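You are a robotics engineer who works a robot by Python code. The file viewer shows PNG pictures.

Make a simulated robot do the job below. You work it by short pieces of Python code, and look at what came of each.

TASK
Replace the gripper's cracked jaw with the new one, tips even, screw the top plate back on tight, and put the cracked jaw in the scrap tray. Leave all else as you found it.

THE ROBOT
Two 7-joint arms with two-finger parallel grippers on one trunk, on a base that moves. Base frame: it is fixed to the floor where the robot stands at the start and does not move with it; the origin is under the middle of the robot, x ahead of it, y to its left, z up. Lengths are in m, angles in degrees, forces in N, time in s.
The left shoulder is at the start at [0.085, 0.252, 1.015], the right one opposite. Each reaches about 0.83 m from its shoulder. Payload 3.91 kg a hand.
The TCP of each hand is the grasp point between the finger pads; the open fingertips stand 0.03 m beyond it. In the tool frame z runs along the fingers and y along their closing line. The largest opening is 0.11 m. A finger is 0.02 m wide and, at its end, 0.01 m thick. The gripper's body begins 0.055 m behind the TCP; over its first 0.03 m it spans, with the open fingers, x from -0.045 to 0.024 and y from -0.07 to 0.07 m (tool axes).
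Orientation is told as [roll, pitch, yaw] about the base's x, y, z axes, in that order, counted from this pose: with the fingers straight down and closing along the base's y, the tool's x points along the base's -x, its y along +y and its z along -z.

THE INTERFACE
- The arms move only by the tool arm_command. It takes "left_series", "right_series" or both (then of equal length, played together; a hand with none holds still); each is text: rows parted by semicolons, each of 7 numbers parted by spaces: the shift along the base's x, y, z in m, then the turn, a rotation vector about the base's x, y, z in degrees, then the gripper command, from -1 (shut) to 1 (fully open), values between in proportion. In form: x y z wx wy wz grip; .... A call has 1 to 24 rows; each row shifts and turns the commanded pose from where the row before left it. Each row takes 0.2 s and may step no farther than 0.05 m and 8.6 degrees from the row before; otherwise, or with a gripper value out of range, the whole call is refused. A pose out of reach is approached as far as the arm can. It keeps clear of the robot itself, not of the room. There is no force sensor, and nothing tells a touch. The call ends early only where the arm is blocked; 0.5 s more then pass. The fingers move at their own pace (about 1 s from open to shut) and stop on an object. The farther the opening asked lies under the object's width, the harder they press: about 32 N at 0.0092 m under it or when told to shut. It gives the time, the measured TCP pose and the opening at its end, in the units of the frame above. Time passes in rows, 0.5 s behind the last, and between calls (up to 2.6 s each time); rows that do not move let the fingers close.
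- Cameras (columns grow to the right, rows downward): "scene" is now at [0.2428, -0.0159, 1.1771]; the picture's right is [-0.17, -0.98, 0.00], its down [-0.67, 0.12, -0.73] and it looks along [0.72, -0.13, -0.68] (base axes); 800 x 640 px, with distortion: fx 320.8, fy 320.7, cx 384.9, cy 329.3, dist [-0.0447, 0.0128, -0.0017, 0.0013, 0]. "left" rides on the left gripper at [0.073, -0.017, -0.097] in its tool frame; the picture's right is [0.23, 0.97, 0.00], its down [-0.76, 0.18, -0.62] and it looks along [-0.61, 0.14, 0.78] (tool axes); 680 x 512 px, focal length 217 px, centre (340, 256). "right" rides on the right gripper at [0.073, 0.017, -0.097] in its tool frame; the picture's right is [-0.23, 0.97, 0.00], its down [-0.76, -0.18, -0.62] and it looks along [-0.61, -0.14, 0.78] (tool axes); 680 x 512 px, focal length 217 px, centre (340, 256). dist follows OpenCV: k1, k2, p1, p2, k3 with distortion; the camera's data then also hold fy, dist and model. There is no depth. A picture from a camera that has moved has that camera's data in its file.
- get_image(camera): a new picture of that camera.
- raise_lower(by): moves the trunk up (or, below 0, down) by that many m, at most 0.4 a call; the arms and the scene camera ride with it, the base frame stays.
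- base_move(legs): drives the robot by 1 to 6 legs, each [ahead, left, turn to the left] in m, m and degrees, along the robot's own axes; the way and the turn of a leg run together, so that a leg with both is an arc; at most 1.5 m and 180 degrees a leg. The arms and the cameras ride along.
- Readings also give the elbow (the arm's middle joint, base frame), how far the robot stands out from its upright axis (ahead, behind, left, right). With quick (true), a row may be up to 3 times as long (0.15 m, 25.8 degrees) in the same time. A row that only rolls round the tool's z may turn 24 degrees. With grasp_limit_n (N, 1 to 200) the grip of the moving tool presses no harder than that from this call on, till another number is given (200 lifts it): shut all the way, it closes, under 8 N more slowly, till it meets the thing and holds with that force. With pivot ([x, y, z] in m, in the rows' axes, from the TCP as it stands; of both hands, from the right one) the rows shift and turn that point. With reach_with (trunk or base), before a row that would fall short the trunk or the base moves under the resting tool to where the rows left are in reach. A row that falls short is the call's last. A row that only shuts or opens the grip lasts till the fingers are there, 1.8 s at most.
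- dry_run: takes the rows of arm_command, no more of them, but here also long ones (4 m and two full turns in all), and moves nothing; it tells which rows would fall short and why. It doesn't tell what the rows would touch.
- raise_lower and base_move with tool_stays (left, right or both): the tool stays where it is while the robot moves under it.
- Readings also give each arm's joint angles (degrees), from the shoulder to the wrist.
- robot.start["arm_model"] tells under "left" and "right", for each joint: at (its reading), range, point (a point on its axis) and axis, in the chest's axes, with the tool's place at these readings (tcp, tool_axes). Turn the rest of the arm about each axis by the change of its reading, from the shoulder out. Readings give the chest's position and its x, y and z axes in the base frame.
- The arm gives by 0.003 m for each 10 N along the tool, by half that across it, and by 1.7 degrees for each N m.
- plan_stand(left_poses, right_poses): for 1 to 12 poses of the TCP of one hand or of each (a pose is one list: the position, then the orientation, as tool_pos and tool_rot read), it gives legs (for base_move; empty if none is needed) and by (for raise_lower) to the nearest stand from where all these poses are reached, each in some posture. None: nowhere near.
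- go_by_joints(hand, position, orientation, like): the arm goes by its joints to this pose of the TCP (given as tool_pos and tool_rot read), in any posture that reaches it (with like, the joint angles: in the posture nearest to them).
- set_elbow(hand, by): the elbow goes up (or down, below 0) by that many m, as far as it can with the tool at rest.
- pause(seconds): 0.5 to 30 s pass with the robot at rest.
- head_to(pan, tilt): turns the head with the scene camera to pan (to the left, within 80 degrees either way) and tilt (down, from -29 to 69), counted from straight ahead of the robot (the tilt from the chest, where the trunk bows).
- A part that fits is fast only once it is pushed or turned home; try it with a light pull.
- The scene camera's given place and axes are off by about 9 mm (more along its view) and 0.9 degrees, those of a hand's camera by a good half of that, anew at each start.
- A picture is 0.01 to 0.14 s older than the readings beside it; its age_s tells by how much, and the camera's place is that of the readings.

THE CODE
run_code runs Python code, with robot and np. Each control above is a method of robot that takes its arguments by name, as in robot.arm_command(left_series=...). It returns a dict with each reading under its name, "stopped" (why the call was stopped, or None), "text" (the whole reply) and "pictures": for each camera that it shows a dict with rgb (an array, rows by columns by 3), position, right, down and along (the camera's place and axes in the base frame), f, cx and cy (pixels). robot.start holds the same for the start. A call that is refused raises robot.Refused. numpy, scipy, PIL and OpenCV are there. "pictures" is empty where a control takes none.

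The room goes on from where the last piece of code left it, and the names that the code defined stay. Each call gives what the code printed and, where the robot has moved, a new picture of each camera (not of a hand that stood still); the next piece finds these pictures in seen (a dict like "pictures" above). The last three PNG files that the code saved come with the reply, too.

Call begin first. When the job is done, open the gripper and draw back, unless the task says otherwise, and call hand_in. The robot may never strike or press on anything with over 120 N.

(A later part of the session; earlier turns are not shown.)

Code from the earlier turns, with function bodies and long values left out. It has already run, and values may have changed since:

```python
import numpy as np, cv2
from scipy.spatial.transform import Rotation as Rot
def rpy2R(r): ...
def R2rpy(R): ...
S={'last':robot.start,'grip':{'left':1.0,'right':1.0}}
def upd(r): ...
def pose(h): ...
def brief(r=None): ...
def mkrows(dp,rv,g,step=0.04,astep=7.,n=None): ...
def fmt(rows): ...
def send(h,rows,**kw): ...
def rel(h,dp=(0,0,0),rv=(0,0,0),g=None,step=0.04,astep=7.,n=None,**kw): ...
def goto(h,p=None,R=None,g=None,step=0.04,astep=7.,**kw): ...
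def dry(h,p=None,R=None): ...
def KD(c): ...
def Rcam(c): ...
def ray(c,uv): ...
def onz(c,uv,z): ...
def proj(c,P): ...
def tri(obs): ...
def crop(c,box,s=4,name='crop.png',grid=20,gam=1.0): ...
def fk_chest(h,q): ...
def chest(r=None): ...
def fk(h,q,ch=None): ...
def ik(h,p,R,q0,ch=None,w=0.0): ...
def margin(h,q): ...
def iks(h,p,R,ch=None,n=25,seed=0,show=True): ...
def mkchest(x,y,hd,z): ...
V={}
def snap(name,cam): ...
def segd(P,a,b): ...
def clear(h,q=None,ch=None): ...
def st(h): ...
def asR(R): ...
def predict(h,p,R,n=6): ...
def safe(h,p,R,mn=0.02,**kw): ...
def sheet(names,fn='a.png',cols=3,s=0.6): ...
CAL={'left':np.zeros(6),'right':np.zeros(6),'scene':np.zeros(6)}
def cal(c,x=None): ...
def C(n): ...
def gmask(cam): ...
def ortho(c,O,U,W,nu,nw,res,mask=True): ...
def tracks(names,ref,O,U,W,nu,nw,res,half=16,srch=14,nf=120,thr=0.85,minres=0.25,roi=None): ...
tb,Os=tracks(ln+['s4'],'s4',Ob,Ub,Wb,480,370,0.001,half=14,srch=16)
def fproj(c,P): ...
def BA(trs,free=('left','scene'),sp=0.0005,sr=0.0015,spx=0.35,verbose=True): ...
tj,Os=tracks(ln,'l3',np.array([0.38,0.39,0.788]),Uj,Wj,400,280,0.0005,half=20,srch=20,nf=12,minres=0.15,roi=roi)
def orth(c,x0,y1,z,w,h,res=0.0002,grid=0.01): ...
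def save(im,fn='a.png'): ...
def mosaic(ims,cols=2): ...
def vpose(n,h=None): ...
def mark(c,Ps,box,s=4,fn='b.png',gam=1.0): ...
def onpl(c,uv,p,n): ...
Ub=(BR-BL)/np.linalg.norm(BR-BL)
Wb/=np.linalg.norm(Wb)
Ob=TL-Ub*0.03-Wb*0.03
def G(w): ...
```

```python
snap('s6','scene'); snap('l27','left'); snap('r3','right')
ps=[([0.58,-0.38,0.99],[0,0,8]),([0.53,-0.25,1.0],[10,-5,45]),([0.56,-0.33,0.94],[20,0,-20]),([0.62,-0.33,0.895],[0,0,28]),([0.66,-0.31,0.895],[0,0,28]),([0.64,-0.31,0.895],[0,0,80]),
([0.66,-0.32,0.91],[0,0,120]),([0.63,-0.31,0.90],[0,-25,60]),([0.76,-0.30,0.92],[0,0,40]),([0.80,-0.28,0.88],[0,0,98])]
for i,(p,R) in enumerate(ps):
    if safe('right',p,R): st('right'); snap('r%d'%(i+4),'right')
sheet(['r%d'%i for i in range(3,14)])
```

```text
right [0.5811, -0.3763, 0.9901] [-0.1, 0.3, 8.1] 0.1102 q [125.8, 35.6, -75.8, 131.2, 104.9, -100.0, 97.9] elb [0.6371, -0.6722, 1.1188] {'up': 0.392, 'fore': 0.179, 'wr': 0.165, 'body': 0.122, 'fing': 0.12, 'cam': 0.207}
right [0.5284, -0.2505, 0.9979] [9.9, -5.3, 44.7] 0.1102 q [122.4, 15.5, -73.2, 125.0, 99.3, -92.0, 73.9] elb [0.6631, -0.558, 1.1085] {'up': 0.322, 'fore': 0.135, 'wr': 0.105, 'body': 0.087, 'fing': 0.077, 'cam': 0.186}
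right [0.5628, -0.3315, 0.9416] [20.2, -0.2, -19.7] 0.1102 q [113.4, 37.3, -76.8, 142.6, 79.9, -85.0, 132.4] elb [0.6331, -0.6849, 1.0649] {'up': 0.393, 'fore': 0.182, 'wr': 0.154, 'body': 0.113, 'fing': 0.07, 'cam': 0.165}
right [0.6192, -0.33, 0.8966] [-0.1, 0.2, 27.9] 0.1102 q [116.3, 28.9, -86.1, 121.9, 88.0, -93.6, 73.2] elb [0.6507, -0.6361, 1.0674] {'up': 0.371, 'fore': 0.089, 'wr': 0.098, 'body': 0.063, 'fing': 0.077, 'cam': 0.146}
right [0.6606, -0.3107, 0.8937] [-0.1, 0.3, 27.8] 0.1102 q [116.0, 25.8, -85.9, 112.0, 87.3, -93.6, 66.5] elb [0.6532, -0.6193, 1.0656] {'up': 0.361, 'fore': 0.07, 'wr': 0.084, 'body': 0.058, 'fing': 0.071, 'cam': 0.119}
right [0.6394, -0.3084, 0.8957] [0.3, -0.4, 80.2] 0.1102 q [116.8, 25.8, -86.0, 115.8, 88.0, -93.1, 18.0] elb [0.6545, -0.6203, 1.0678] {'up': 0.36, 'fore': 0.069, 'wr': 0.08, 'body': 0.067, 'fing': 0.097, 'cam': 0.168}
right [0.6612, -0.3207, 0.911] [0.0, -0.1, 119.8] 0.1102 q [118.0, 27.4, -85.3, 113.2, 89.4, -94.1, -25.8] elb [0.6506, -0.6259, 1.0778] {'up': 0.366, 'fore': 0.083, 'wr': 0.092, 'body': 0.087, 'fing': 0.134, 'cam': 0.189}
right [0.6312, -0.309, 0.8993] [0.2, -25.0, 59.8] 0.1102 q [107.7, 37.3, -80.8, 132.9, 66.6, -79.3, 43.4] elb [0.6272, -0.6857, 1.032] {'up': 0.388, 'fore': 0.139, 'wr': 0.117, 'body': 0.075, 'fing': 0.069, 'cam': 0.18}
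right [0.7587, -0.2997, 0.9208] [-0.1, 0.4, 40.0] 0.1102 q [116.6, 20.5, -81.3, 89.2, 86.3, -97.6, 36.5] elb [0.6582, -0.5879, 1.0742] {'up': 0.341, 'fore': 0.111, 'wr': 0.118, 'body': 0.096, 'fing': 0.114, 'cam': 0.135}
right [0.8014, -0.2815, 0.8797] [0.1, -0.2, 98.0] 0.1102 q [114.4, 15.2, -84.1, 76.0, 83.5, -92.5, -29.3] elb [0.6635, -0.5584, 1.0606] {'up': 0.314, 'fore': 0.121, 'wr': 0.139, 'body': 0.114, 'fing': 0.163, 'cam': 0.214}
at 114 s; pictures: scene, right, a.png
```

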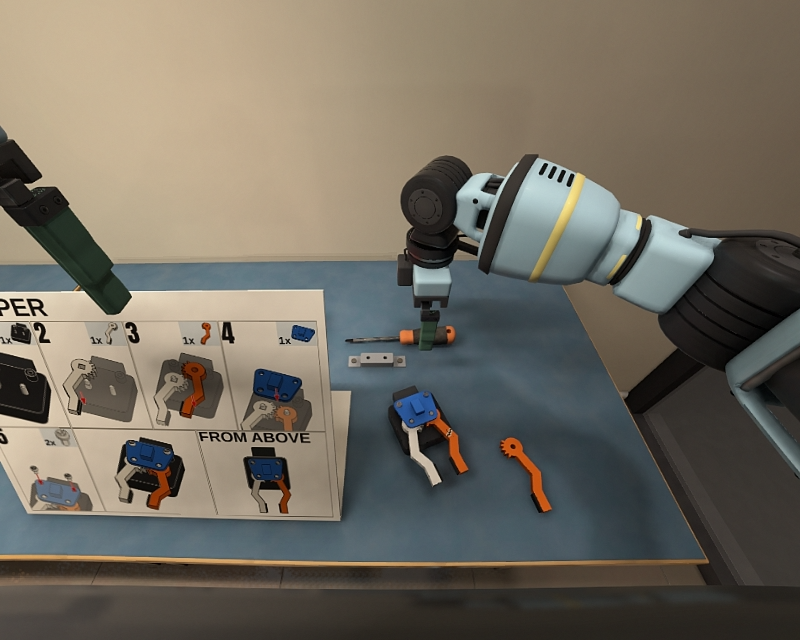

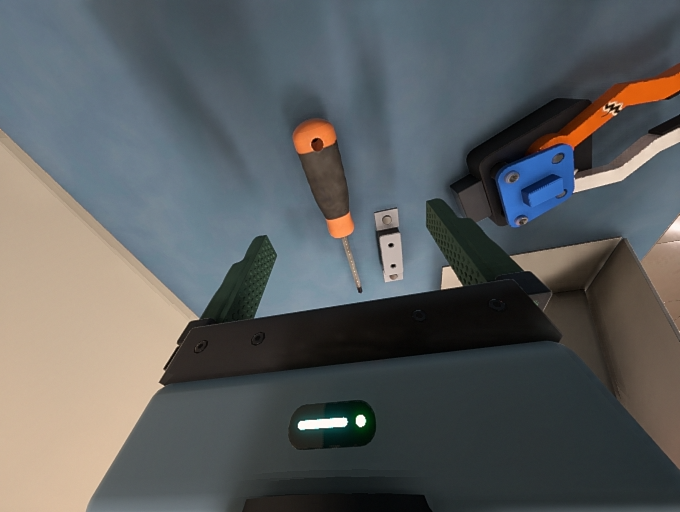

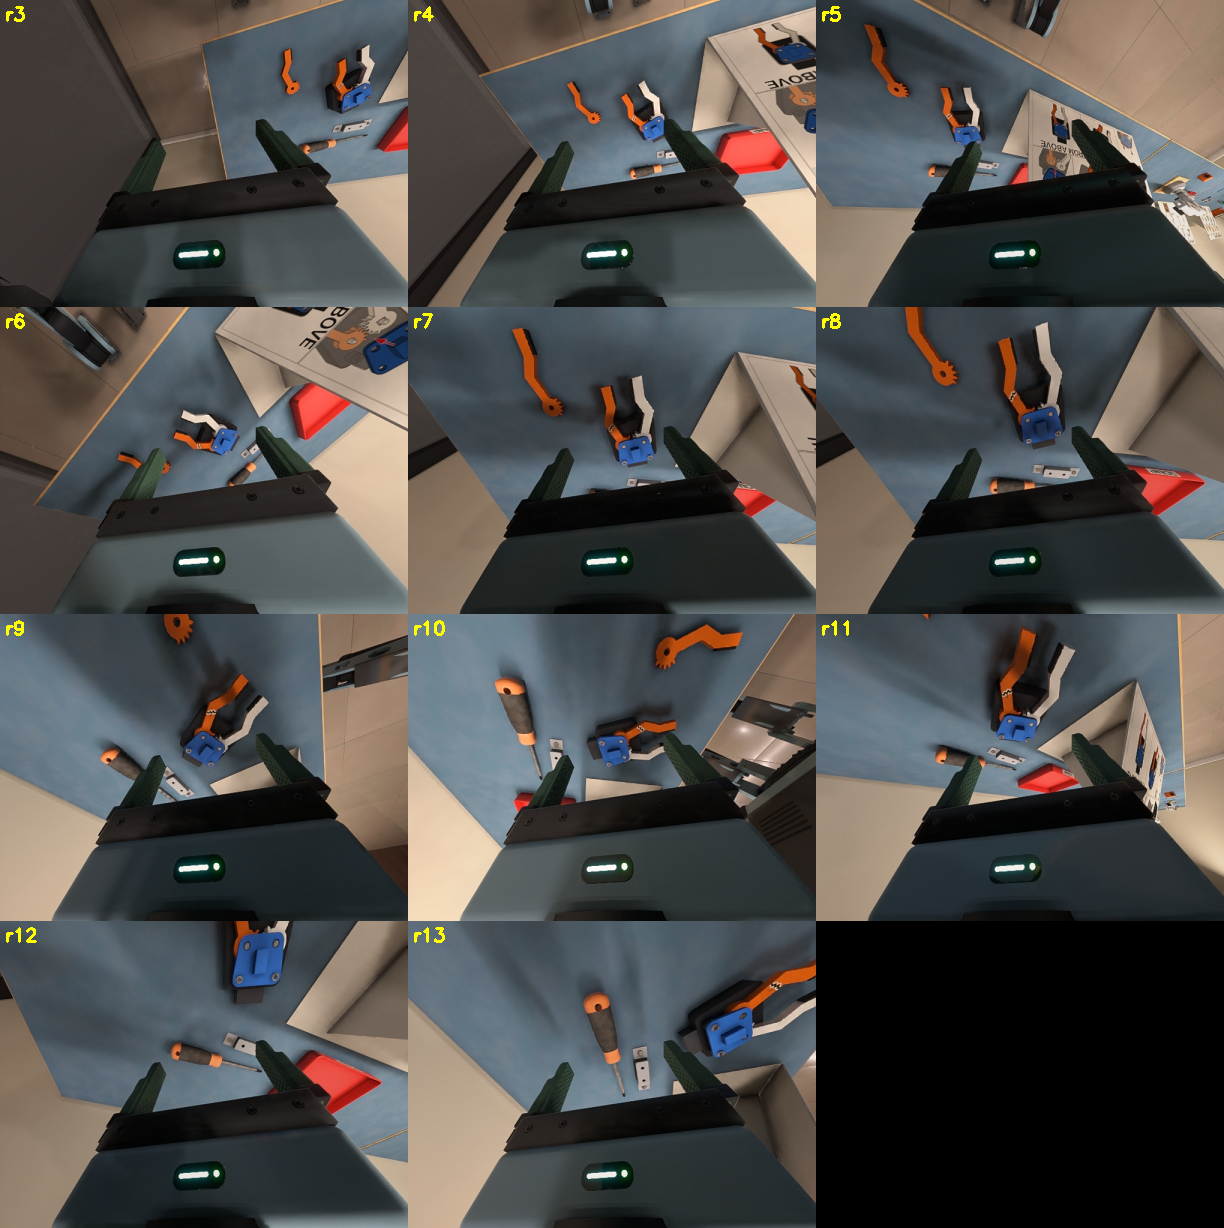

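```python
rn=['r%d'%i for i in range(0,14)]
Ux,Wy=[1,0,0],[0,-1,0]
def tr_on(names,ref,x0,y1,z,w,h,res=0.0005,**kw): return tracks(names,ref,np.array([x0,y1,z]),Ux,Wy,int(w/res),int(h/res),res,**kw)[0]
cur=['r%d'%i for i in range(3,14)]+['s6','l27']
tb2,_=tracks(['s4','s6','l27','r0','r4','r5','r6','r7','l0','l1','l11','l18','l19','l26','s5'],'s6',Ob,Ub,Wb,480,370,0.001,half=14,srch=14)
tj2=tr_on(cur,'r7',0.51,-0.39,0.788,0.16,0.14,half=16,srch=20,nf=10,minres=0.15)
print(len(tb2),[len(t[1]) for t in tj2])
save(mosaic([orth(C(n),0.53,-0.23,0.822,0.18,0.15,res=0.0004,grid=0.02) for n in ['r7','r8','r9','r10','r12','r13']],3))
crop(V['r12'],(370,0,490,140),8,'b.png',gam=0.7);
```

```text
111 [7, 7, 8, 9, 9, 6, 7, 7, 7, 6]
at 114 s; pictures: a.png, b.png
```

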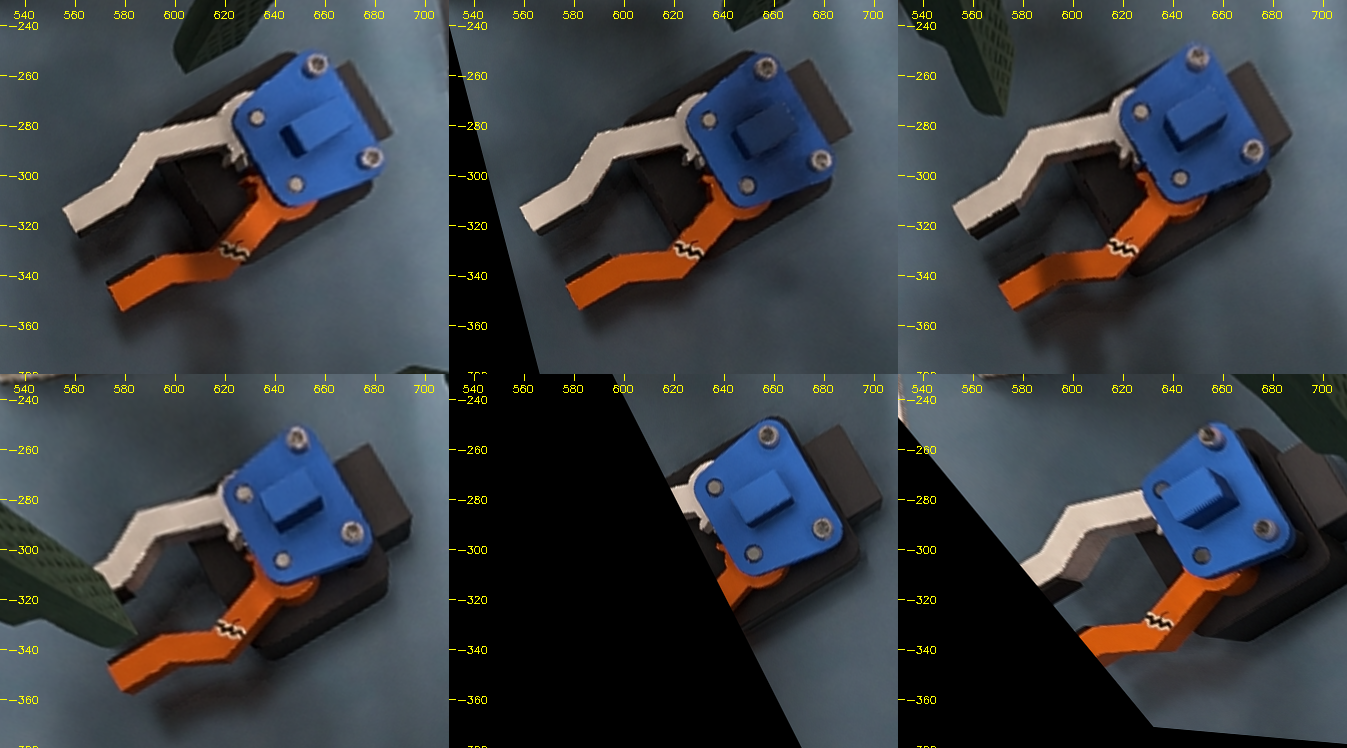

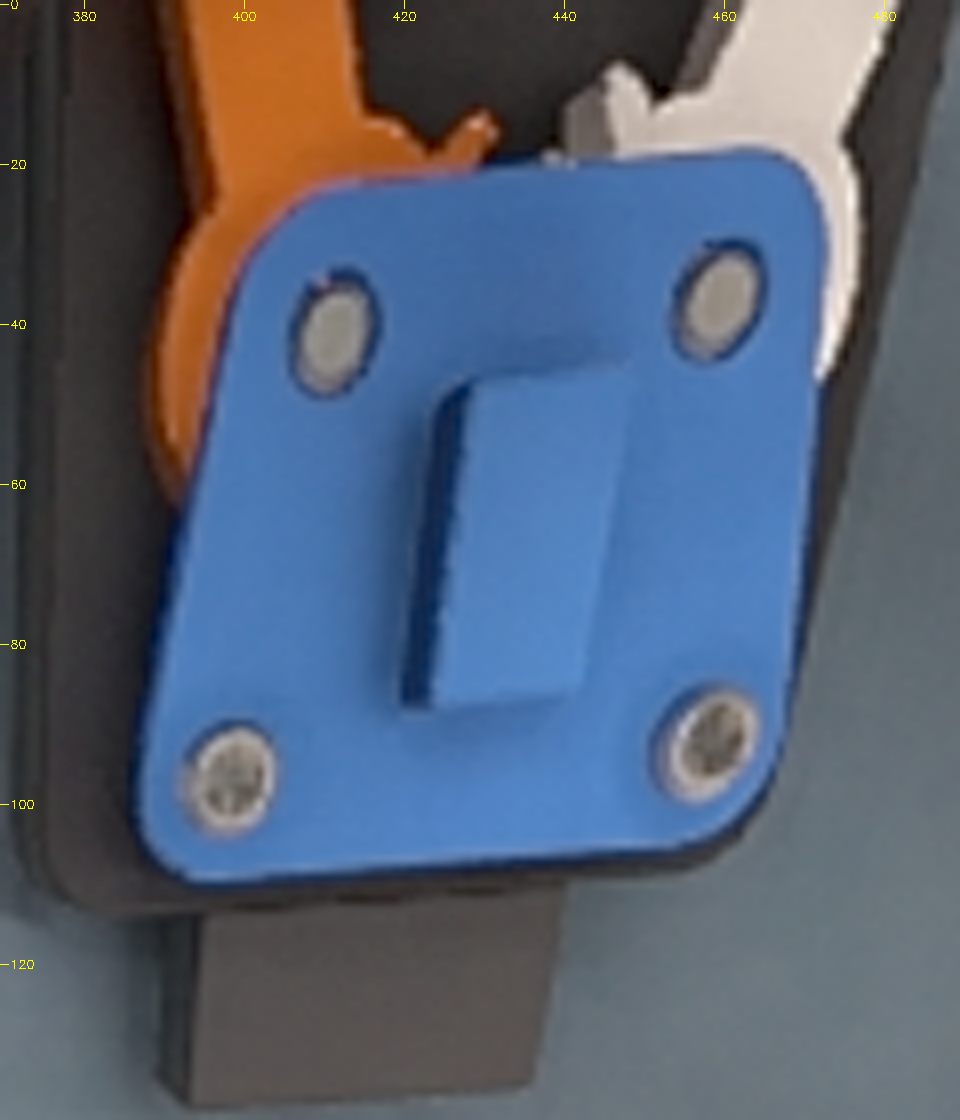

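```python
def track_pt(names,ref,P,half=0.006,srch=0.012,res=0.0003,thr=0.7,minres=0.1,cams=None):
    hh=int(half/res); ss=int(srch/res); n=2*(hh+ss)+1; O=np.array(P)+[-(hh+ss)*res,(hh+ss)*res,0]
    getc=(lambda k: cams[k]) if cams else C
    T=cv2.GaussianBlur(ortho(getc(ref),O,Ux,Wy,n,n,res)[0].astype(np.float32),(0,0),1.2)[ss:-ss,ss:-ss]; ob=[]
    for k in names:
        im,mk,uv,sm=ortho(getc(k),O,Ux,Wy,n,n,res)
        if sm[n//2,n//2]<minres: continue
        r=cv2.matchTemplate(cv2.GaussianBlur(im.astype(np.float32),(0,0),1.2),T,cv2.TM_CCOEFF_NORMED)
        j,i=np.unravel_index(r.argmax(),r.shape)
        if r.max()<thr or min(i,j)==0 or max(i,j)==2*ss or mk[j:j+2*hh+1,i:i+2*hh+1].min()==0: continue
        dx=(r[j,i-1]-r[j,i+1])/(2*(r[j,i-1]-2*r[j,i]+r[j,i+1])); dy=(r[j-1,i]-r[j+1,i])/(2*(r[j-1,i]-2*r[j,i]+r[j+1,i]))
        ob.append((k,fproj(getc(k),np.array(P)+[(i-ss+dx)*res,-(j-ss+dy)*res,0])[0]))
    return (np.array(P,float),ob)
c=C('r12')
ft={'pinO':(411.3,41),'pinW':(459.3,36.7),'scrR':(398.5,96.8),'scrL':(458.5,92.3)}
ta={k:track_pt(cur,'r12',onz(c,uv,0.822)) for k,uv in ft.items()}
for k,P in dict(crack=[0.6255,-0.3293,0.822],tipO=[0.580,-0.347,0.822],tipW=[0.562,-0.318,0.822],bendW=[0.591,-0.288,0.822]).items(): ta[k]=track_pt(cur,'r8',P,half=0.009)
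ta['h1']=track_pt(cur,'r13',onz(C('r13'),(390.5,245),0.795),half=0.005,srch=0.009); ta['h2']=track_pt(cur,'r13',onz(C('r13'),(393.3,265.6),0.795),half=0.005,srch=0.009)
print({k:len(t[1]) for k,t in ta.items()})
ta={k:t for k,t in ta.items() if len(t[1])>=3}
allt=tb+tj+tb2+tj2+list(ta.values())
cs,dv,Pp=BA(allt,free=('left','scene','right')); CAL.update(cs)
for k,P in zip(ta,Pp[-len(ta):]): print(k,P.round(4))
print(Pp[-len(ta)-len(tj2):-len(ta)].round(4))
```

```text
{'pinO': 13, 'pinW': 8, 'scrR': 3, 'scrL': 3, 'crack': 11, 'tipO': 8, 'tipW': 7, 'bendW': 11, 'h1': 7, 'h2': 7}
median px 0.098 90% 0.24
left [ 3.95 -3.26 -4.08] [-0.62  0.13 -0.36] sd [0.3  0.48 0.47] [0.05 0.04 0.04]
scene [-2.36  3.73 -7.39] [ 0.88 -0.43  0.41] sd [0.46 0.64 0.59] [0.07 0.06 0.06]
right [-3.53 -1.42 -6.55] [0.57 0.04 0.07] sd [0.37 0.52 0.53] [0.08 0.06 0.05]
view rms mm [0.4  0.43 0.52] deg [0.06 0.05 0.04]
pinO [ 0.6455 -0.3069  0.8179]
pinW [ 0.6294 -0.2795  0.8182]
scrR [ 0.6745 -0.297   0.8213]
scrL [ 0.6522 -0.2587  0.8208]
crack [ 0.622  -0.3332  0.8127]
tipO [ 0.5725 -0.3526  0.8113]
tipW [ 0.553  -0.3209  0.8119]
bendW [ 0.5846 -0.2884  0.8121]
h1 [ 0.7536 -0.2226  0.792 ]
h2 [ 0.7487 -0.193   0.792 ]
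[[ 0.543  -0.457   0.7874]
 [ 0.5614 -0.4477  0.786 ]
 [ 0.6118 -0.4212  0.7876]
 [ 0.6282 -0.4153  0.7874]
 [ 0.6215 -0.4148  0.7876]
 [ 0.6222 -0.4276  0.7879]
 [ 0.5461 -0.4693  0.7881]
 [ 0.6184 -0.442   0.7878]
 [ 0.5524 -0.4562  0.7876]
 [ 0.603  -0.4403  0.7876]]
at 114 s; pictures: none, as the robot has not moved
```

```python
PT=dict(zip(ta,Pp[-len(ta):]))
for k in PT: ta[k]=track_pt(cur,'r12' if k[:3] in('pin','scr') else ('r13' if k[0]=='h' else 'r8'),
    (onz(C('r12'),ft[k],PT[k][2]) if k in ft else (onz(C('r13'),{'h1':(390.5,245),'h2':(393.3,265.6)}[k],0.792) if k[0]=='h' else PT[k])),half=0.0055 if k in ft or k[0]=='h' else 0.009,srch=0.003,thr=0.6,minres=0.15)
print({k:len(t[1]) for k,t in ta.items()})
allt=tb+tj+tb2+tj2+list(ta.values())
cs,dv,Pp=BA(allt,free=('left','scene','right')); CAL.update(cs); PT=dict(zip(ta,Pp[-len(ta):]))
for k,P in PT.items(): print(k,P.round(4))
def CV(n): return cal(V[n],CAL[V[n]['cam']]+dv.get(n,np.zeros(6)))
save(mosaic([orth(CV(n),0.72,-0.11,0.793,0.14,0.24,res=0.0003,grid=0.02) for n in ['r13','r12','r10']],3))
def zoomP(c,P,w=0.008,res=0.00005): return ortho(c,np.array(P)+[-w,w,0],Ux,Wy,int(2*w/res),int(2*w/res),res)[0]
save(mosaic([zoomP(CV(n),PT[k]) for k in ('scrR','scrL') for n in ['r8','r9','r12','r13']],4),'b.png')
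```

```text
{'pinO': 13, 'pinW': 12, 'scrR': 8, 'scrL': 6, 'crack': 12, 'tipO': 9, 'tipW': 10, 'bendW': 11, 'h1': 4, 'h2': 2}
median px 0.098 90% 0.25
left [ 3.96 -3.3  -4.06] [-0.62  0.13 -0.36] sd [0.3  0.48 0.47] [0.05 0.04 0.04]
scene [-2.34  3.83 -7.39] [ 0.89 -0.43  0.41] sd [0.46 0.64 0.59] [0.07 0.06 0.06]
right [-3.45 -1.4  -6.46] [0.59 0.02 0.07] sd [0.37 0.52 0.54] [0.08 0.06 0.05]
view rms mm [0.4  0.43 0.52] deg [0.06 0.05 0.04]
pinO [ 0.6455 -0.3069  0.8179]
pinW [ 0.6293 -0.2796  0.8182]
scrR [ 0.6745 -0.2971  0.8214]
scrL [ 0.6523 -0.2588  0.821 ]
crack [ 0.6216 -0.3321  0.8126]
tipO [ 0.5718 -0.3517  0.8112]
tipW [ 0.5523 -0.3198  0.8115]
bendW [ 0.5839 -0.2873  0.812 ]
h1 [ 0.7535 -0.2227  0.7921]
h2 [ 0.7487 -0.1931  0.7919]
at 114 s; pictures: a.png, b.png
```

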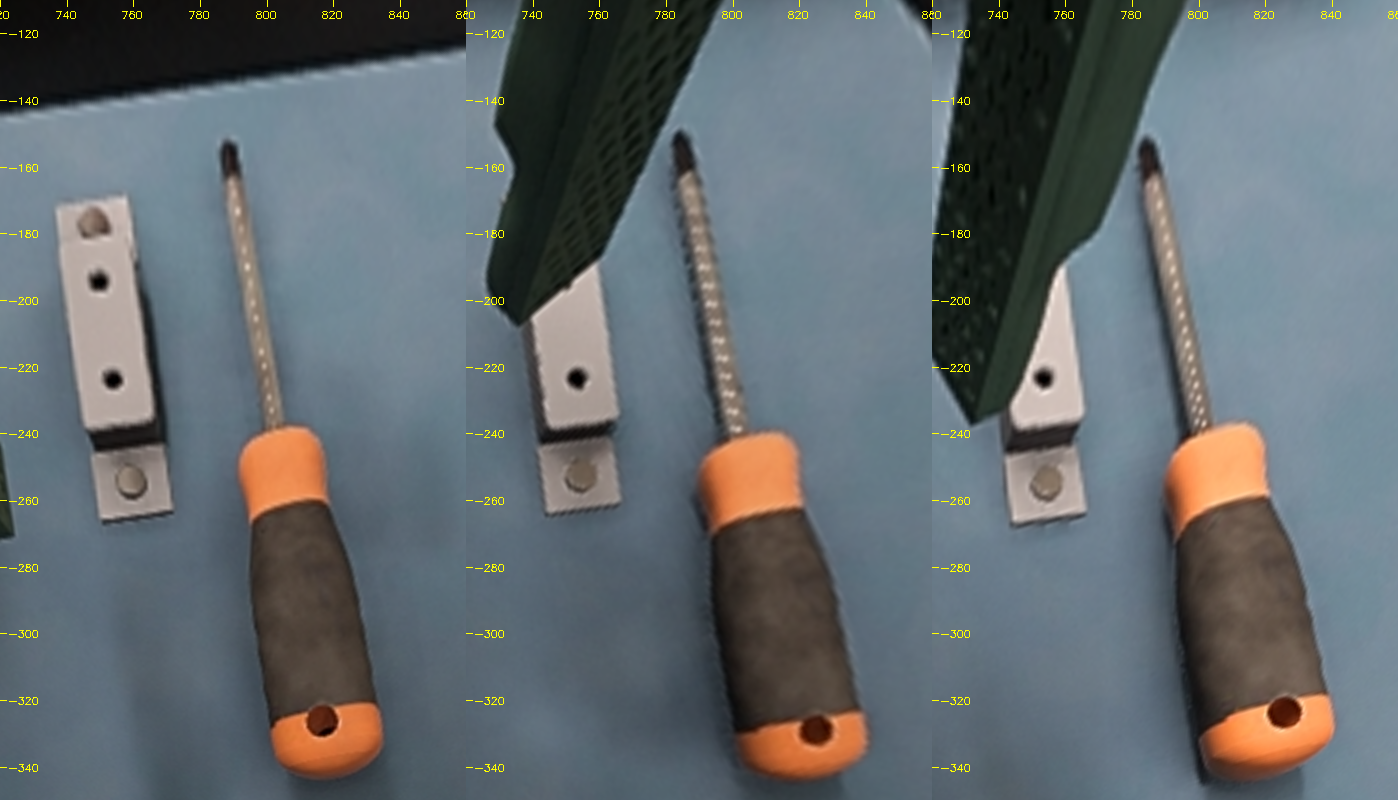

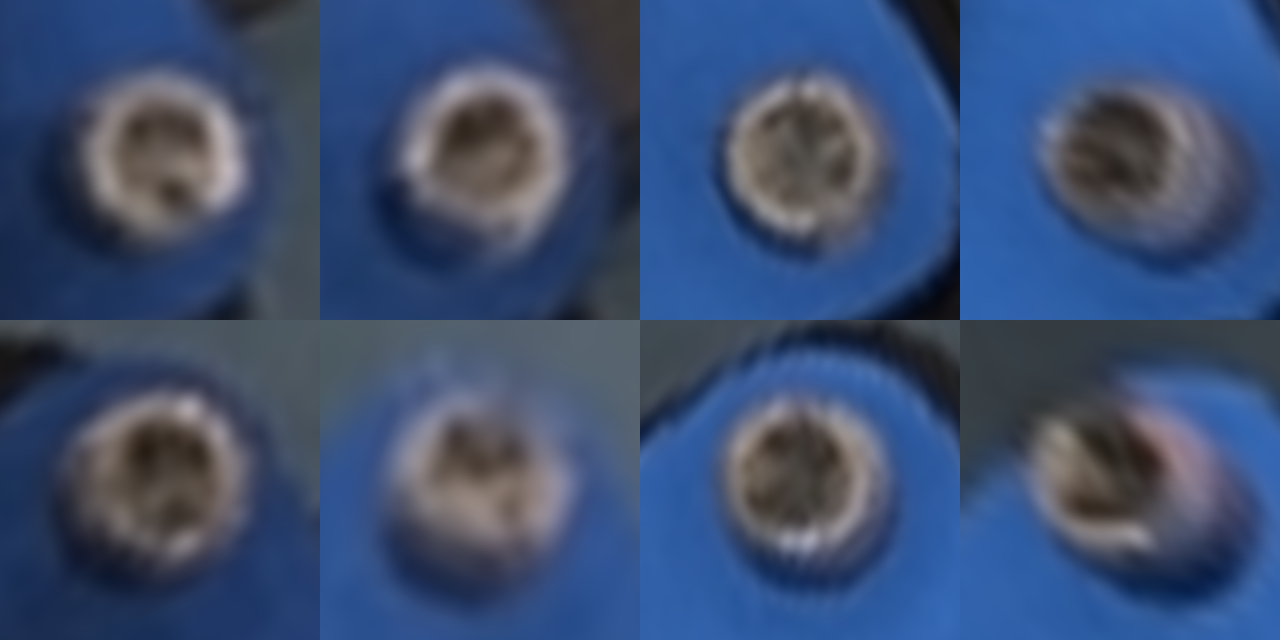

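```python
def uvof(n,x,y,z): return fproj(CV(n),[x,y,z])[0]
tipP,e=tri([(CV('r13'),uvof('r13',0.7882,-0.1515,0.793)),(CV('r12'),uvof('r12',0.7842,-0.149,0.793)),(CV('r10'),uvof('r10',0.7843,-0.151,0.793))]); print(tipP,e)
nk,e=tri([(CV('r13'),uvof('r13',0.8022,-0.2385,0.793)),(CV('r12'),uvof('r12',0.8012,-0.2405,0.793)),(CV('r10'),uvof('r10',0.801,-0.2395,0.793))]); print(nk,e)
hl,e=tri([(CV('r13'),uvof('r13',0.8165,-0.3257,0.793)),(CV('r12'),uvof('r12',0.825,-0.3287,0.793)),(CV('r10'),uvof('r10',0.8258,-0.3232,0.793))]); print(hl,e)
ZT=0.779
_clear=clear
def clear(h,q=None,ch=None):
    d=_clear(h,q,ch); q=S['last'][h+'_joint angles'] if q is None else q
    p,R,pts=fk(h,q,ch); cam=p+R@np.array([0.075,0,-0.10])
    d['tab']=round(min(pts[3][2]-0.075,pts[5][2]-0.07,cam[2]-0.035)-ZT,3); return d
def chain(h,poses,q=None):
    q=np.array(S['last'][h+'_joint angles'],float) if q is None else q; p0,Rc,_=fk(h,q)
    for p,R in poses:
        R=asR(R); rv=Rot.from_matrix(R@Rc.T).as_rotvec(); m=1; w=0
        for t in np.linspace(0,1,9)[1:]:
            q,e=ik(h,p0+(np.array(p)-p0)*t,Rot.from_rotvec(rv*t).as_matrix()@Rc,q,w=0.02); m=min(m,min(clear(h,q).values())); w=max(w,e)
        print(p,q.round(0),'err',round(w,1),'clr',m,'elb',fk(h,q)[2][3].round(2)); p0,Rc=np.array(p),R
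    return q
chain('right',[([0.8055,-0.252,0.88],[0,0,10]),([0.8055,-0.252,0.813],[0,0,-80]),([0.78,-0.3,0.98],[0,0,-80]),([0.72,-0.40,1.0],[0,0,-10]),([0.68,-0.42,1.0],[0,0,80]),([0.65,-0.38,0.99],[0,-90,80])])
chain('left',[([0.65,-0.36,1.12],[0,0,0]),([0.65,-0.36,1.05],[0,0,0]),([0.6745,-0.297,0.985],[0,0,0]),([0.7535,-0.2227,0.955],[0,0,0]),([0.7487,-0.193,0.955],[0,0,0])])
```

```text
[ 0.7878035  -0.14203238  0.78468046] [array([0. , 0.1]), array([-0. ,  0.1]), array([ 0.1, -0.1])]
[ 0.80175429 -0.23916438  0.79238778] [array([ 0.4, -0.9]), array([0.6, 0.5]), array([-0.4, -0.2])]
[ 0.81445418 -0.32922246  0.8110088 ] [array([ 0.1, -0.2]), array([0.2, 0.1]), array([-0.1, -0.1])]
[0.8055, -0.252, 0.88] [113.   9. -81.  69.  80. -94.  57.] err 0.0 clr 0.096 elb [ 0.66 -0.52  1.05]
[0.8055, -0.252, 0.813] [104.   8. -79.  67.  72. -92. 145.] err 0.0 clr 0.094 elb [ 0.65 -0.52  1.  ]
[0.78, -0.3, 0.98] [ 116.   17.  -70.   83.   84. -108.  152.] err 0.0 clr 0.108 elb [ 0.66 -0.57  1.08]
[0.72, -0.4, 1.0] [ 115.   35.  -65.  107.   92. -112.   89.] err 0.0 clr 0.1 elb [ 0.64 -0.67  1.08]
[0.68, -0.42, 1.0] [ 112.   40.  -62.  117.   95. -113.    5.] err 0.0 clr 0.156 elb [ 0.63 -0.7   1.07]
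[0.65, -0.38, 0.99] [ 43.  56. -22. 134. 114. -28. -48.] err 0.0 clr 0.053 elb [ 0.44 -0.8   0.91]
[0.65, -0.36, 1.12] [153.  -7. -91.  74. 123. -95.  73.] err 0.0 clr 0.051 elb [ 0.54 -0.08  1.27]
[0.65, -0.36, 1.05] [148.  -5. -95.  82. 118. -87.  77.] err 0.0 clr 0.11 elb [ 0.55 -0.07  1.24]
[0.6745, -0.297, 0.985] [ 143.    4. -101.   90.  112.  -81.   74.] err 0.0 clr 0.047 elb [ 0.57 -0.01  1.21]
[0.7535, -0.2227, 0.955] [ 137.    9. -105.   80.  109.  -82.   58.] err 0.0 clr 0.035 elb [0.57 0.02 1.18]
[0.7487, -0.193, 0.955] [ 138.   14. -105.   84.  108.  -81.   58.] err 0.0 clr 0.016 elb [0.56 0.05 1.18]
at 114 s; pictures: none, as the robot has not moved
```

```python
SD0=dict(tip=tipP.copy(),neck=nk.copy(),hole=hl.copy())
def frame(x=None,y=None,z=None):
    if x is None: z=np.array(z,float);z/=np.linalg.norm(z); y=np.array(y,float);y-=z*(y@z);y/=np.linalg.norm(y); x=np.cross(y,z)
    elif y is None:
        x=np.array(x,float);x/=np.linalg.norm(x); z=np.array(z,float);z-=x*(z@x);z/=np.linalg.norm(z); y=np.cross(z,x)
    return np.array([x,y,z]).T
Rsd=frame(x=[-0.143,0.988,-0.055],z=[0,0,-1]); print(R2rpy(Rsd))
safe('right',[0.8043,-0.26,0.90],[0,0,10],g=G(0.044)); st('right'); snap('r14','right')
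safe('right',[0.8043,-0.2555,0.865],Rsd); st('right'); snap('r15','right')
save(mosaic([orth(C(n),0.73,-0.12,0.792,0.13,0.24,res=0.0003,grid=0.02) for n in ['r14','r15']],2))
```

```text
[  0.          -3.15346178 -81.76438068]
right [0.8025, -0.2595, 0.8999] [-0.1, -0.3, 9.9] 0.0437 q [115.8, 11.0, -82.3, 71.8, 83.2, -95.0, 58.6] elb [0.6607, -0.5346, 1.0663] {'up': 0.292, 'fore': 0.114, 'wr': 0.128, 'body': 0.12, 'fing': 0.163, 'cam': 0.091, 'tab': 0.186}
right [0.8042, -0.2559, 0.8647] [-0.1, -2.9, -81.9] 0.0437 q [111.4, 8.4, -81.5, 68.6, 77.6, -95.9, 149.4] elb [0.6582, -0.5186, 1.0415] {'up': 0.276, 'fore': 0.103, 'wr': 0.124, 'body': 0.115, 'fing': 0.156, 'cam': 0.155, 'tab': 0.147}
at 120 s; pictures: scene, right, a.png
```

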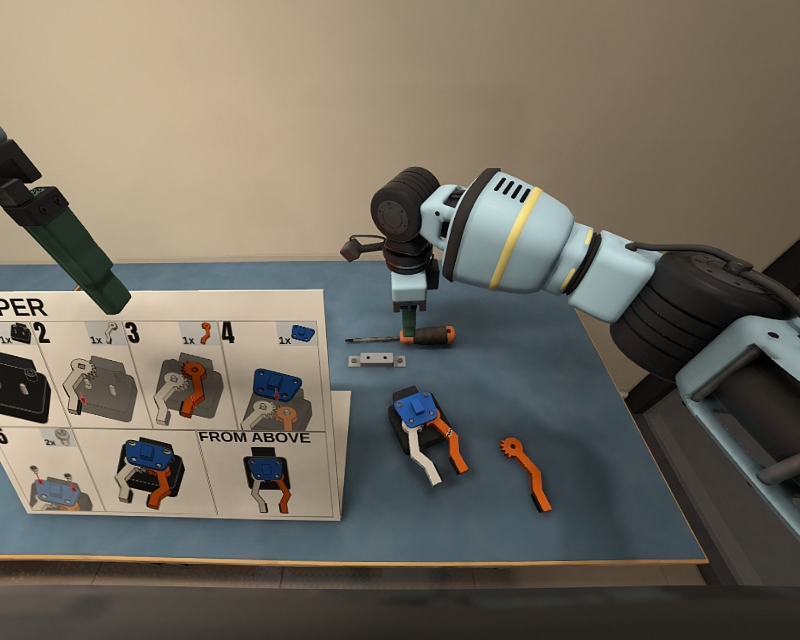

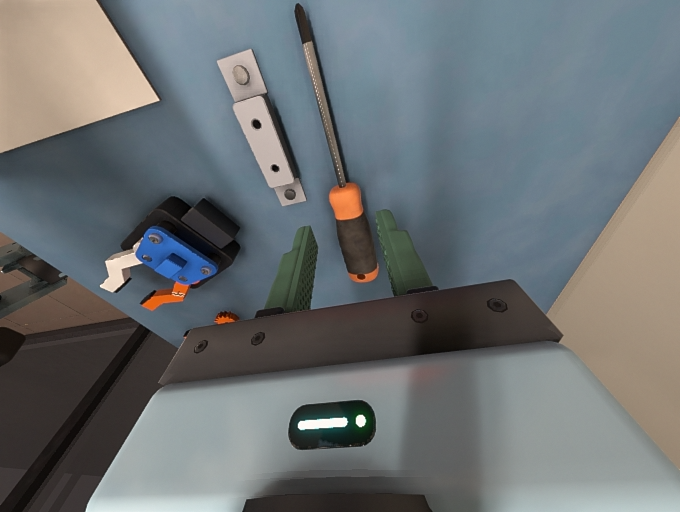

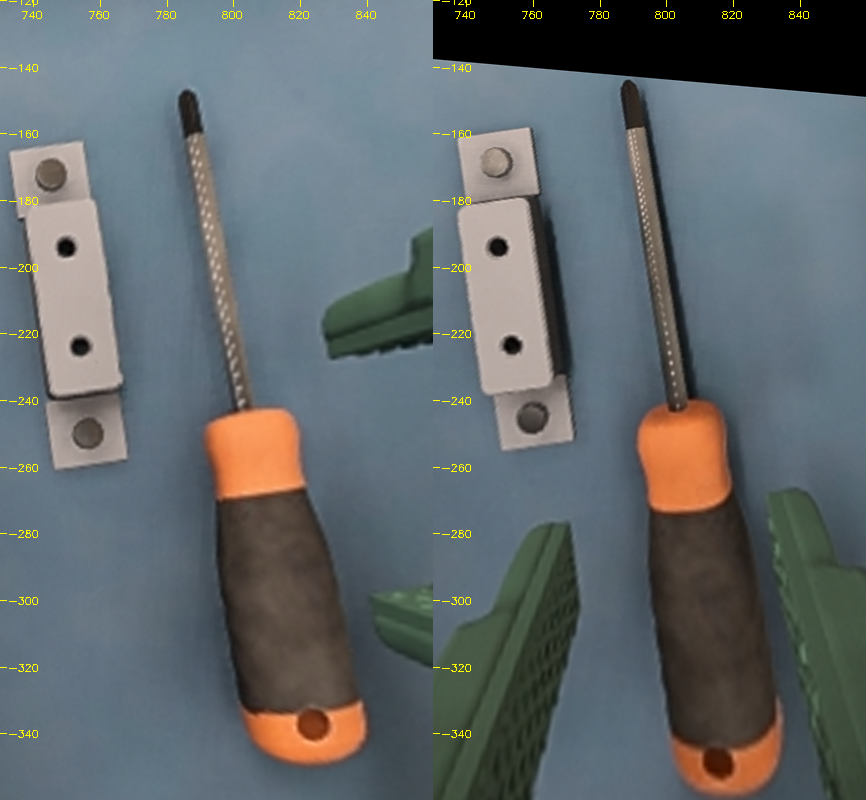

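```python
goto('right',[0.805,-0.259,0.828],step=0.015); st('right')
goto('right',[0.805,-0.259,0.8138],step=0.005); st('right'); snap('r16','right')
rel('right',g=-1,n=1,grasp_limit_n=200); rel('right',n=2); st('right'); snap('r17','right')
SDpick=pose('right')
rel('right',[0,0,0.05],step=0.0125); st('right'); snap('r18','right')
save(mosaic([crop(V[n],(270,0,420,300),3,'t.png') for n in ['r16','r17','r18']],3))
```

```text
right [0.8037, -0.2605, 0.8269] [-0.2, -2.9, -81.8] 0.0437 q [108.0, 8.7, -82.5, 67.8, 75.1, -93.0, 148.4] elb [0.6516, -0.5213, 1.0233] {'up': 0.277, 'fore': 0.107, 'wr': 0.128, 'body': 0.133, 'fing': 0.174, 'cam': 0.174, 'tab': 0.11}
right [0.8065, -0.2568, 0.8152] [-0.1, -3.0, -81.9] 0.0437 q [106.9, 7.8, -82.9, 66.0, 74.2, -91.8, 147.6] elb [0.6547, -0.5156, 1.0165] {'up': 0.271, 'fore': 0.109, 'wr': 0.131, 'body': 0.139, 'fing': 0.179, 'cam': 0.182, 'tab': 0.096}
right [0.8066, -0.2572, 0.8152] [-0.3, -2.9, -81.8] 0.0264 q [106.9, 7.9, -82.9, 66.1, 74.2, -91.8, 147.6] elb [0.6547, -0.5156, 1.0165] {'up': 0.272, 'fore': 0.11, 'wr': 0.131, 'body': 0.139, 'fing': 0.18, 'cam': 0.182, 'tab': 0.096}
right [0.8053, -0.2561, 0.8641] [-0.2, -2.9, -81.7] 0.0264 q [111.7, 8.3, -81.5, 68.0, 77.8, -96.0, 148.8] elb [0.6585, -0.5214, 1.041] {'up': 0.274, 'fore': 0.106, 'wr': 0.126, 'body': 0.117, 'fing': 0.158, 'cam': 0.158, 'tab': 0.146}
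at 125 s; pictures: scene, right, t.png, a.png
```

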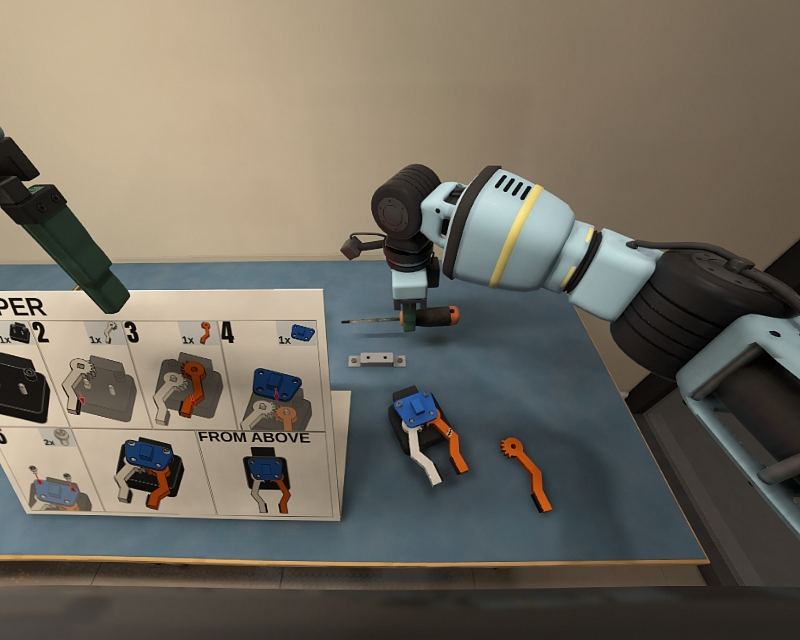

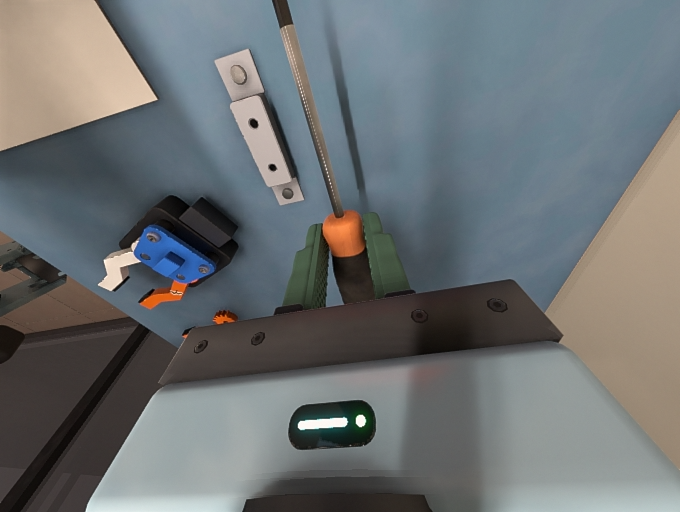

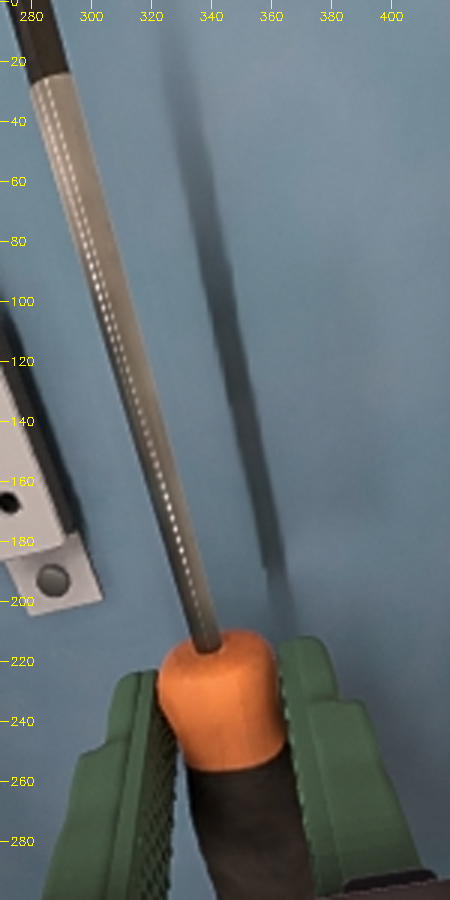

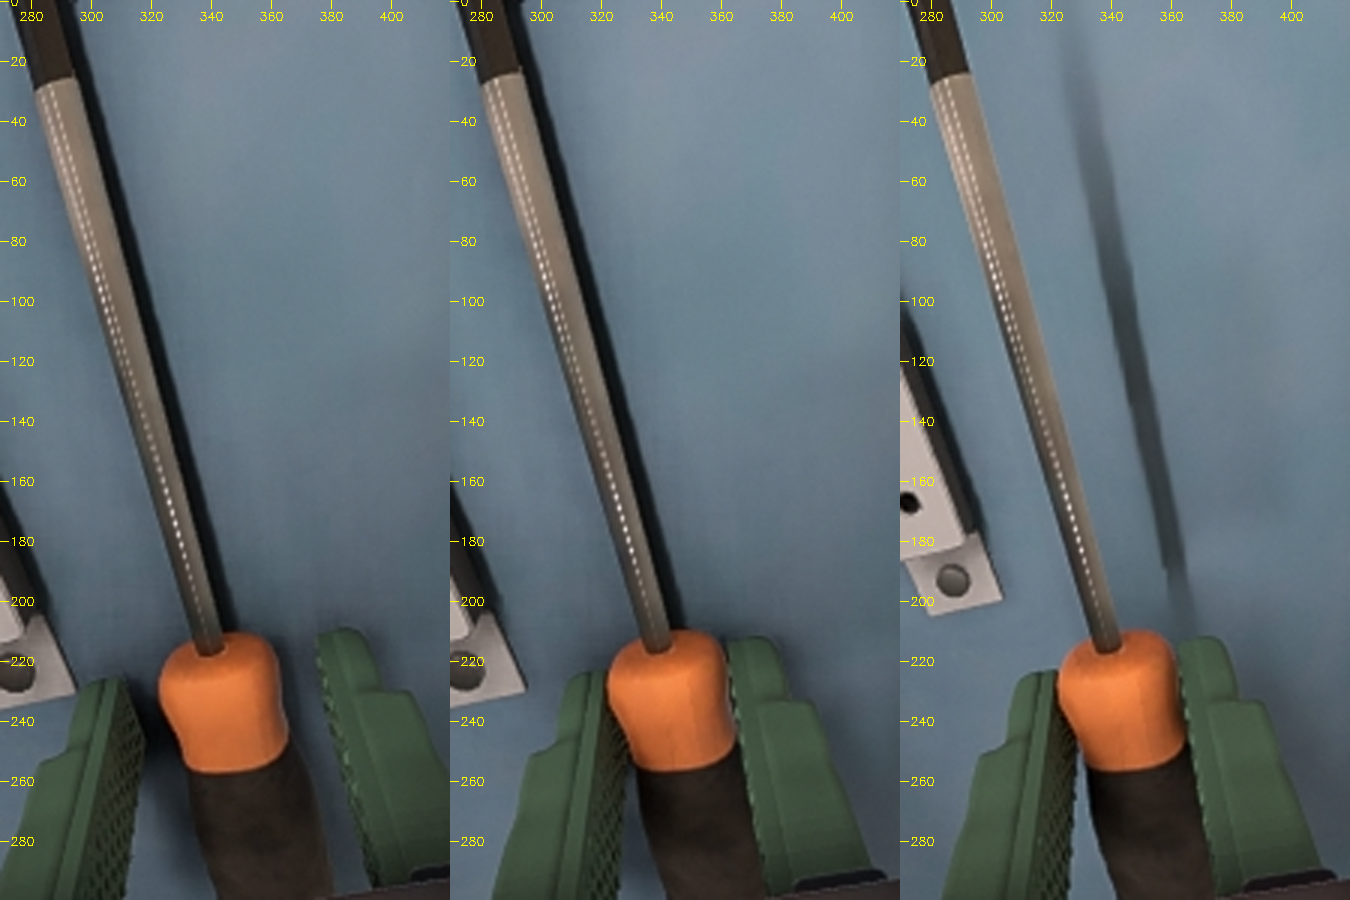

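```python
for p,R in [([0.78,-0.36,0.97],[0,0,-80]),([0.72,-0.42,1.0],[0,0,-10]),([0.68,-0.42,1.0],[0,0,70]),([0.66,-0.40,1.0],[0,-45,70]),([0.65,-0.38,1.0],[0,-90,70])]:
    ok=safe('right',p,R,astep=6); st('right')
    if not ok: break
snap('r19','right'); snap('s7','scene');
```

```text
right [0.7822, -0.3608, 0.9694] [-0.1, -0.2, -79.8] 0.0264 q [121.0, 28.1, -77.7, 89.8, 90.1, -102.7, 149.9] elb [0.6544, -0.6332, 1.094] {'up': 0.371, 'fore': 0.188, 'wr': 0.183, 'body': 0.178, 'fing': 0.198, 'cam': 0.15, 'tab': 0.24}
right [0.7185, -0.4208, 1.0016] [0.1, 0.3, -10.4] 0.0264 q [126.6, 41.6, -79.3, 108.4, 99.4, -102.3, 87.0] elb [0.621, -0.7059, 1.1208] {'up': 0.399, 'fore': 0.226, 'wr': 0.214, 'body': 0.177, 'fing': 0.189, 'cam': 0.191, 'tab': 0.268}
right [0.6806, -0.4199, 1.0006] [-0.1, -0.3, 70.4] 0.0264 q [126.4, 43.3, -78.0, 116.8, 101.0, -102.0, 13.2] elb [0.6173, -0.7141, 1.1206] {'up': 0.4, 'fore': 0.216, 'wr': 0.204, 'body': 0.176, 'fing': 0.202, 'cam': 0.282, 'tab': 0.267}
right [0.6582, -0.3982, 0.9995] [0.1, -45.0, 69.8] 0.0264 q [108.1, 66.1, -66.8, 137.7, 87.6, -57.4, 11.1] elb [0.5301, -0.8144, 1.0695] {'up': 0.402, 'fore': 0.291, 'wr': 0.246, 'body': 0.212, 'fing': 0.165, 'cam': 0.298, 'tab': 0.204}
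right [0.65, -0.3807, 1.0013] [-12.2, -89.9, 82.3] 0.0261 q [65.6, 72.0, -51.6, 140.6, 47.1, -2.4, 22.2] elb [0.4588, -0.8406, 1.0025] {'up': 0.402, 'fore': 0.306, 'wr': 0.251, 'body': 0.224, 'fing': 0.146, 'cam': 0.251, 'tab': 0.112}
at 136 s; pictures: scene, right
```

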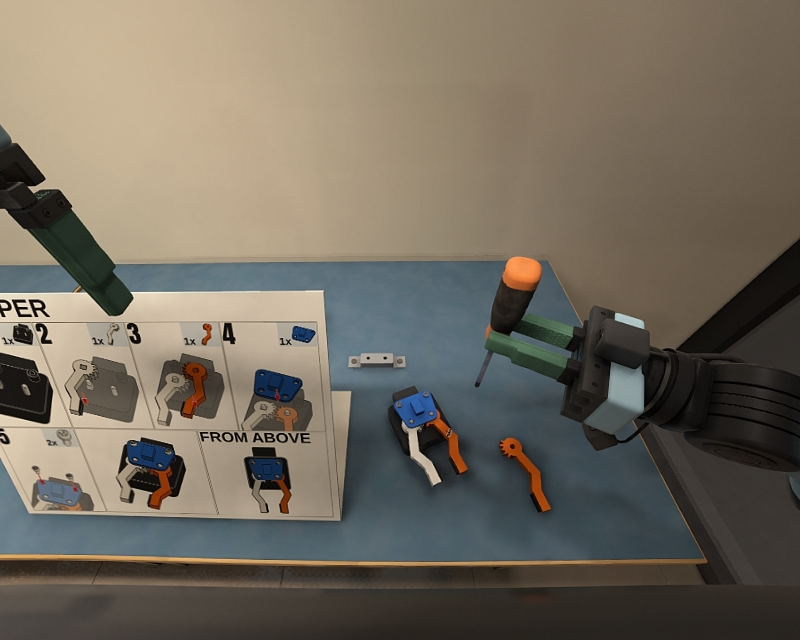

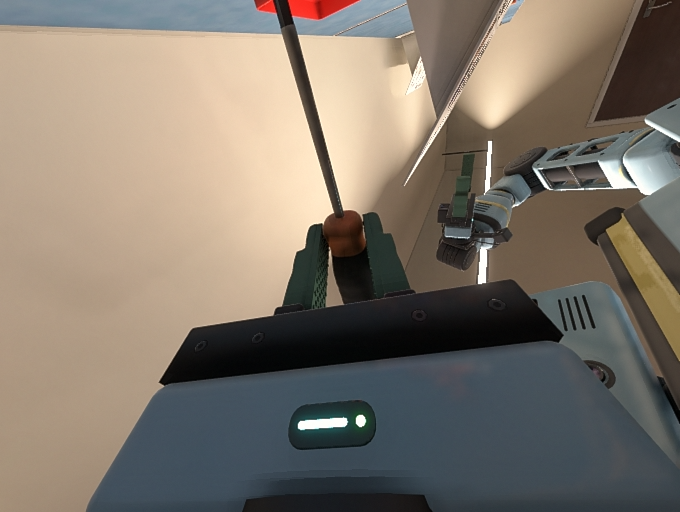

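```python
rel('right',[0,0,-0.03],step=0.015); st('right')
safe('left',[0.57,-0.15,1.13],[0,0,-20],g=G(0.08)); st('left')
safe('left',[0.62,-0.29,1.10],[0,0,-55]); st('left')
snap('l28','left'); snap('s8','scene'); snap('r20','right');
```

```text
right [0.6489, -0.3797, 0.9719] [-15.4, -89.8, 85.8] 0.0261 q [61.0, 70.7, -52.5, 138.5, 44.3, 0.4, 19.7] elb [0.4555, -0.8388, 0.988] {'up': 0.402, 'fore': 0.304, 'wr': 0.249, 'body': 0.22, 'fing': 0.143, 'cam': 0.251, 'tab': 0.082}
left [0.57, -0.1504, 1.1303] [0.0, 0.1, -20.0] 0.082 q [154.6, 32.0, -85.3, 113.0, 125.8, -98.7, 56.6] elb [0.4767, 0.136, 1.2573] {'up': 0.179, 'fore': 0.175, 'wr': 0.158, 'body': 0.142, 'fing': 0.063, 'cam': 0.205, 'tab': 0.402}
left [0.6189, -0.2899, 1.1014] [-0.2, 0.0, -54.8] 0.0796 q [146.8, 7.2, -83.5, 94.0, 117.0, -97.1, 26.8] elb [0.5505, 0.0104, 1.2396] {'up': 0.14, 'fore': 0.137, 'wr': 0.153, 'body': 0.123, 'fing': 0.074, 'cam': 0.157, 'tab': 0.384}
at 140 s; pictures: scene, right, left
```

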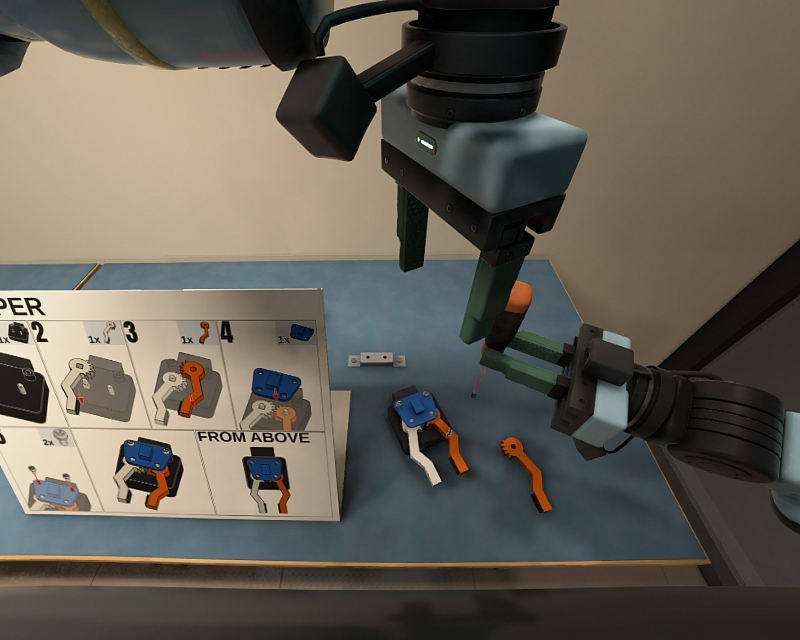

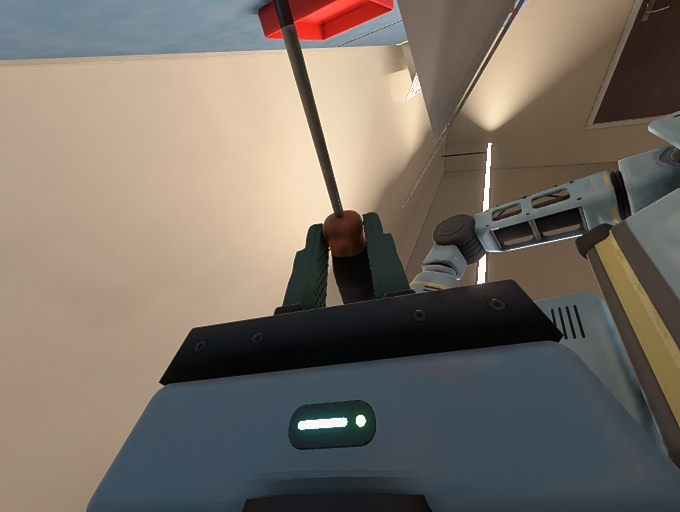

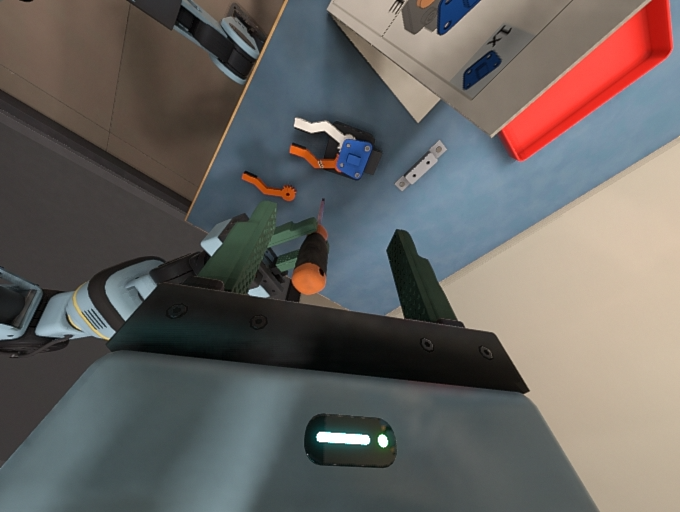

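```python
crop(V['s7'],(450,245,570,400),6,'a.png',grid=10); crop(V['l28'],(270,185,360,305),8,'b.png',grid=10,gam=0.7); crop(V['r20'],(260,0,380,240),4,'c.png',grid=10,gam=0.7);
```

```text
at 140 s; pictures: a.png, b.png, c.png
```

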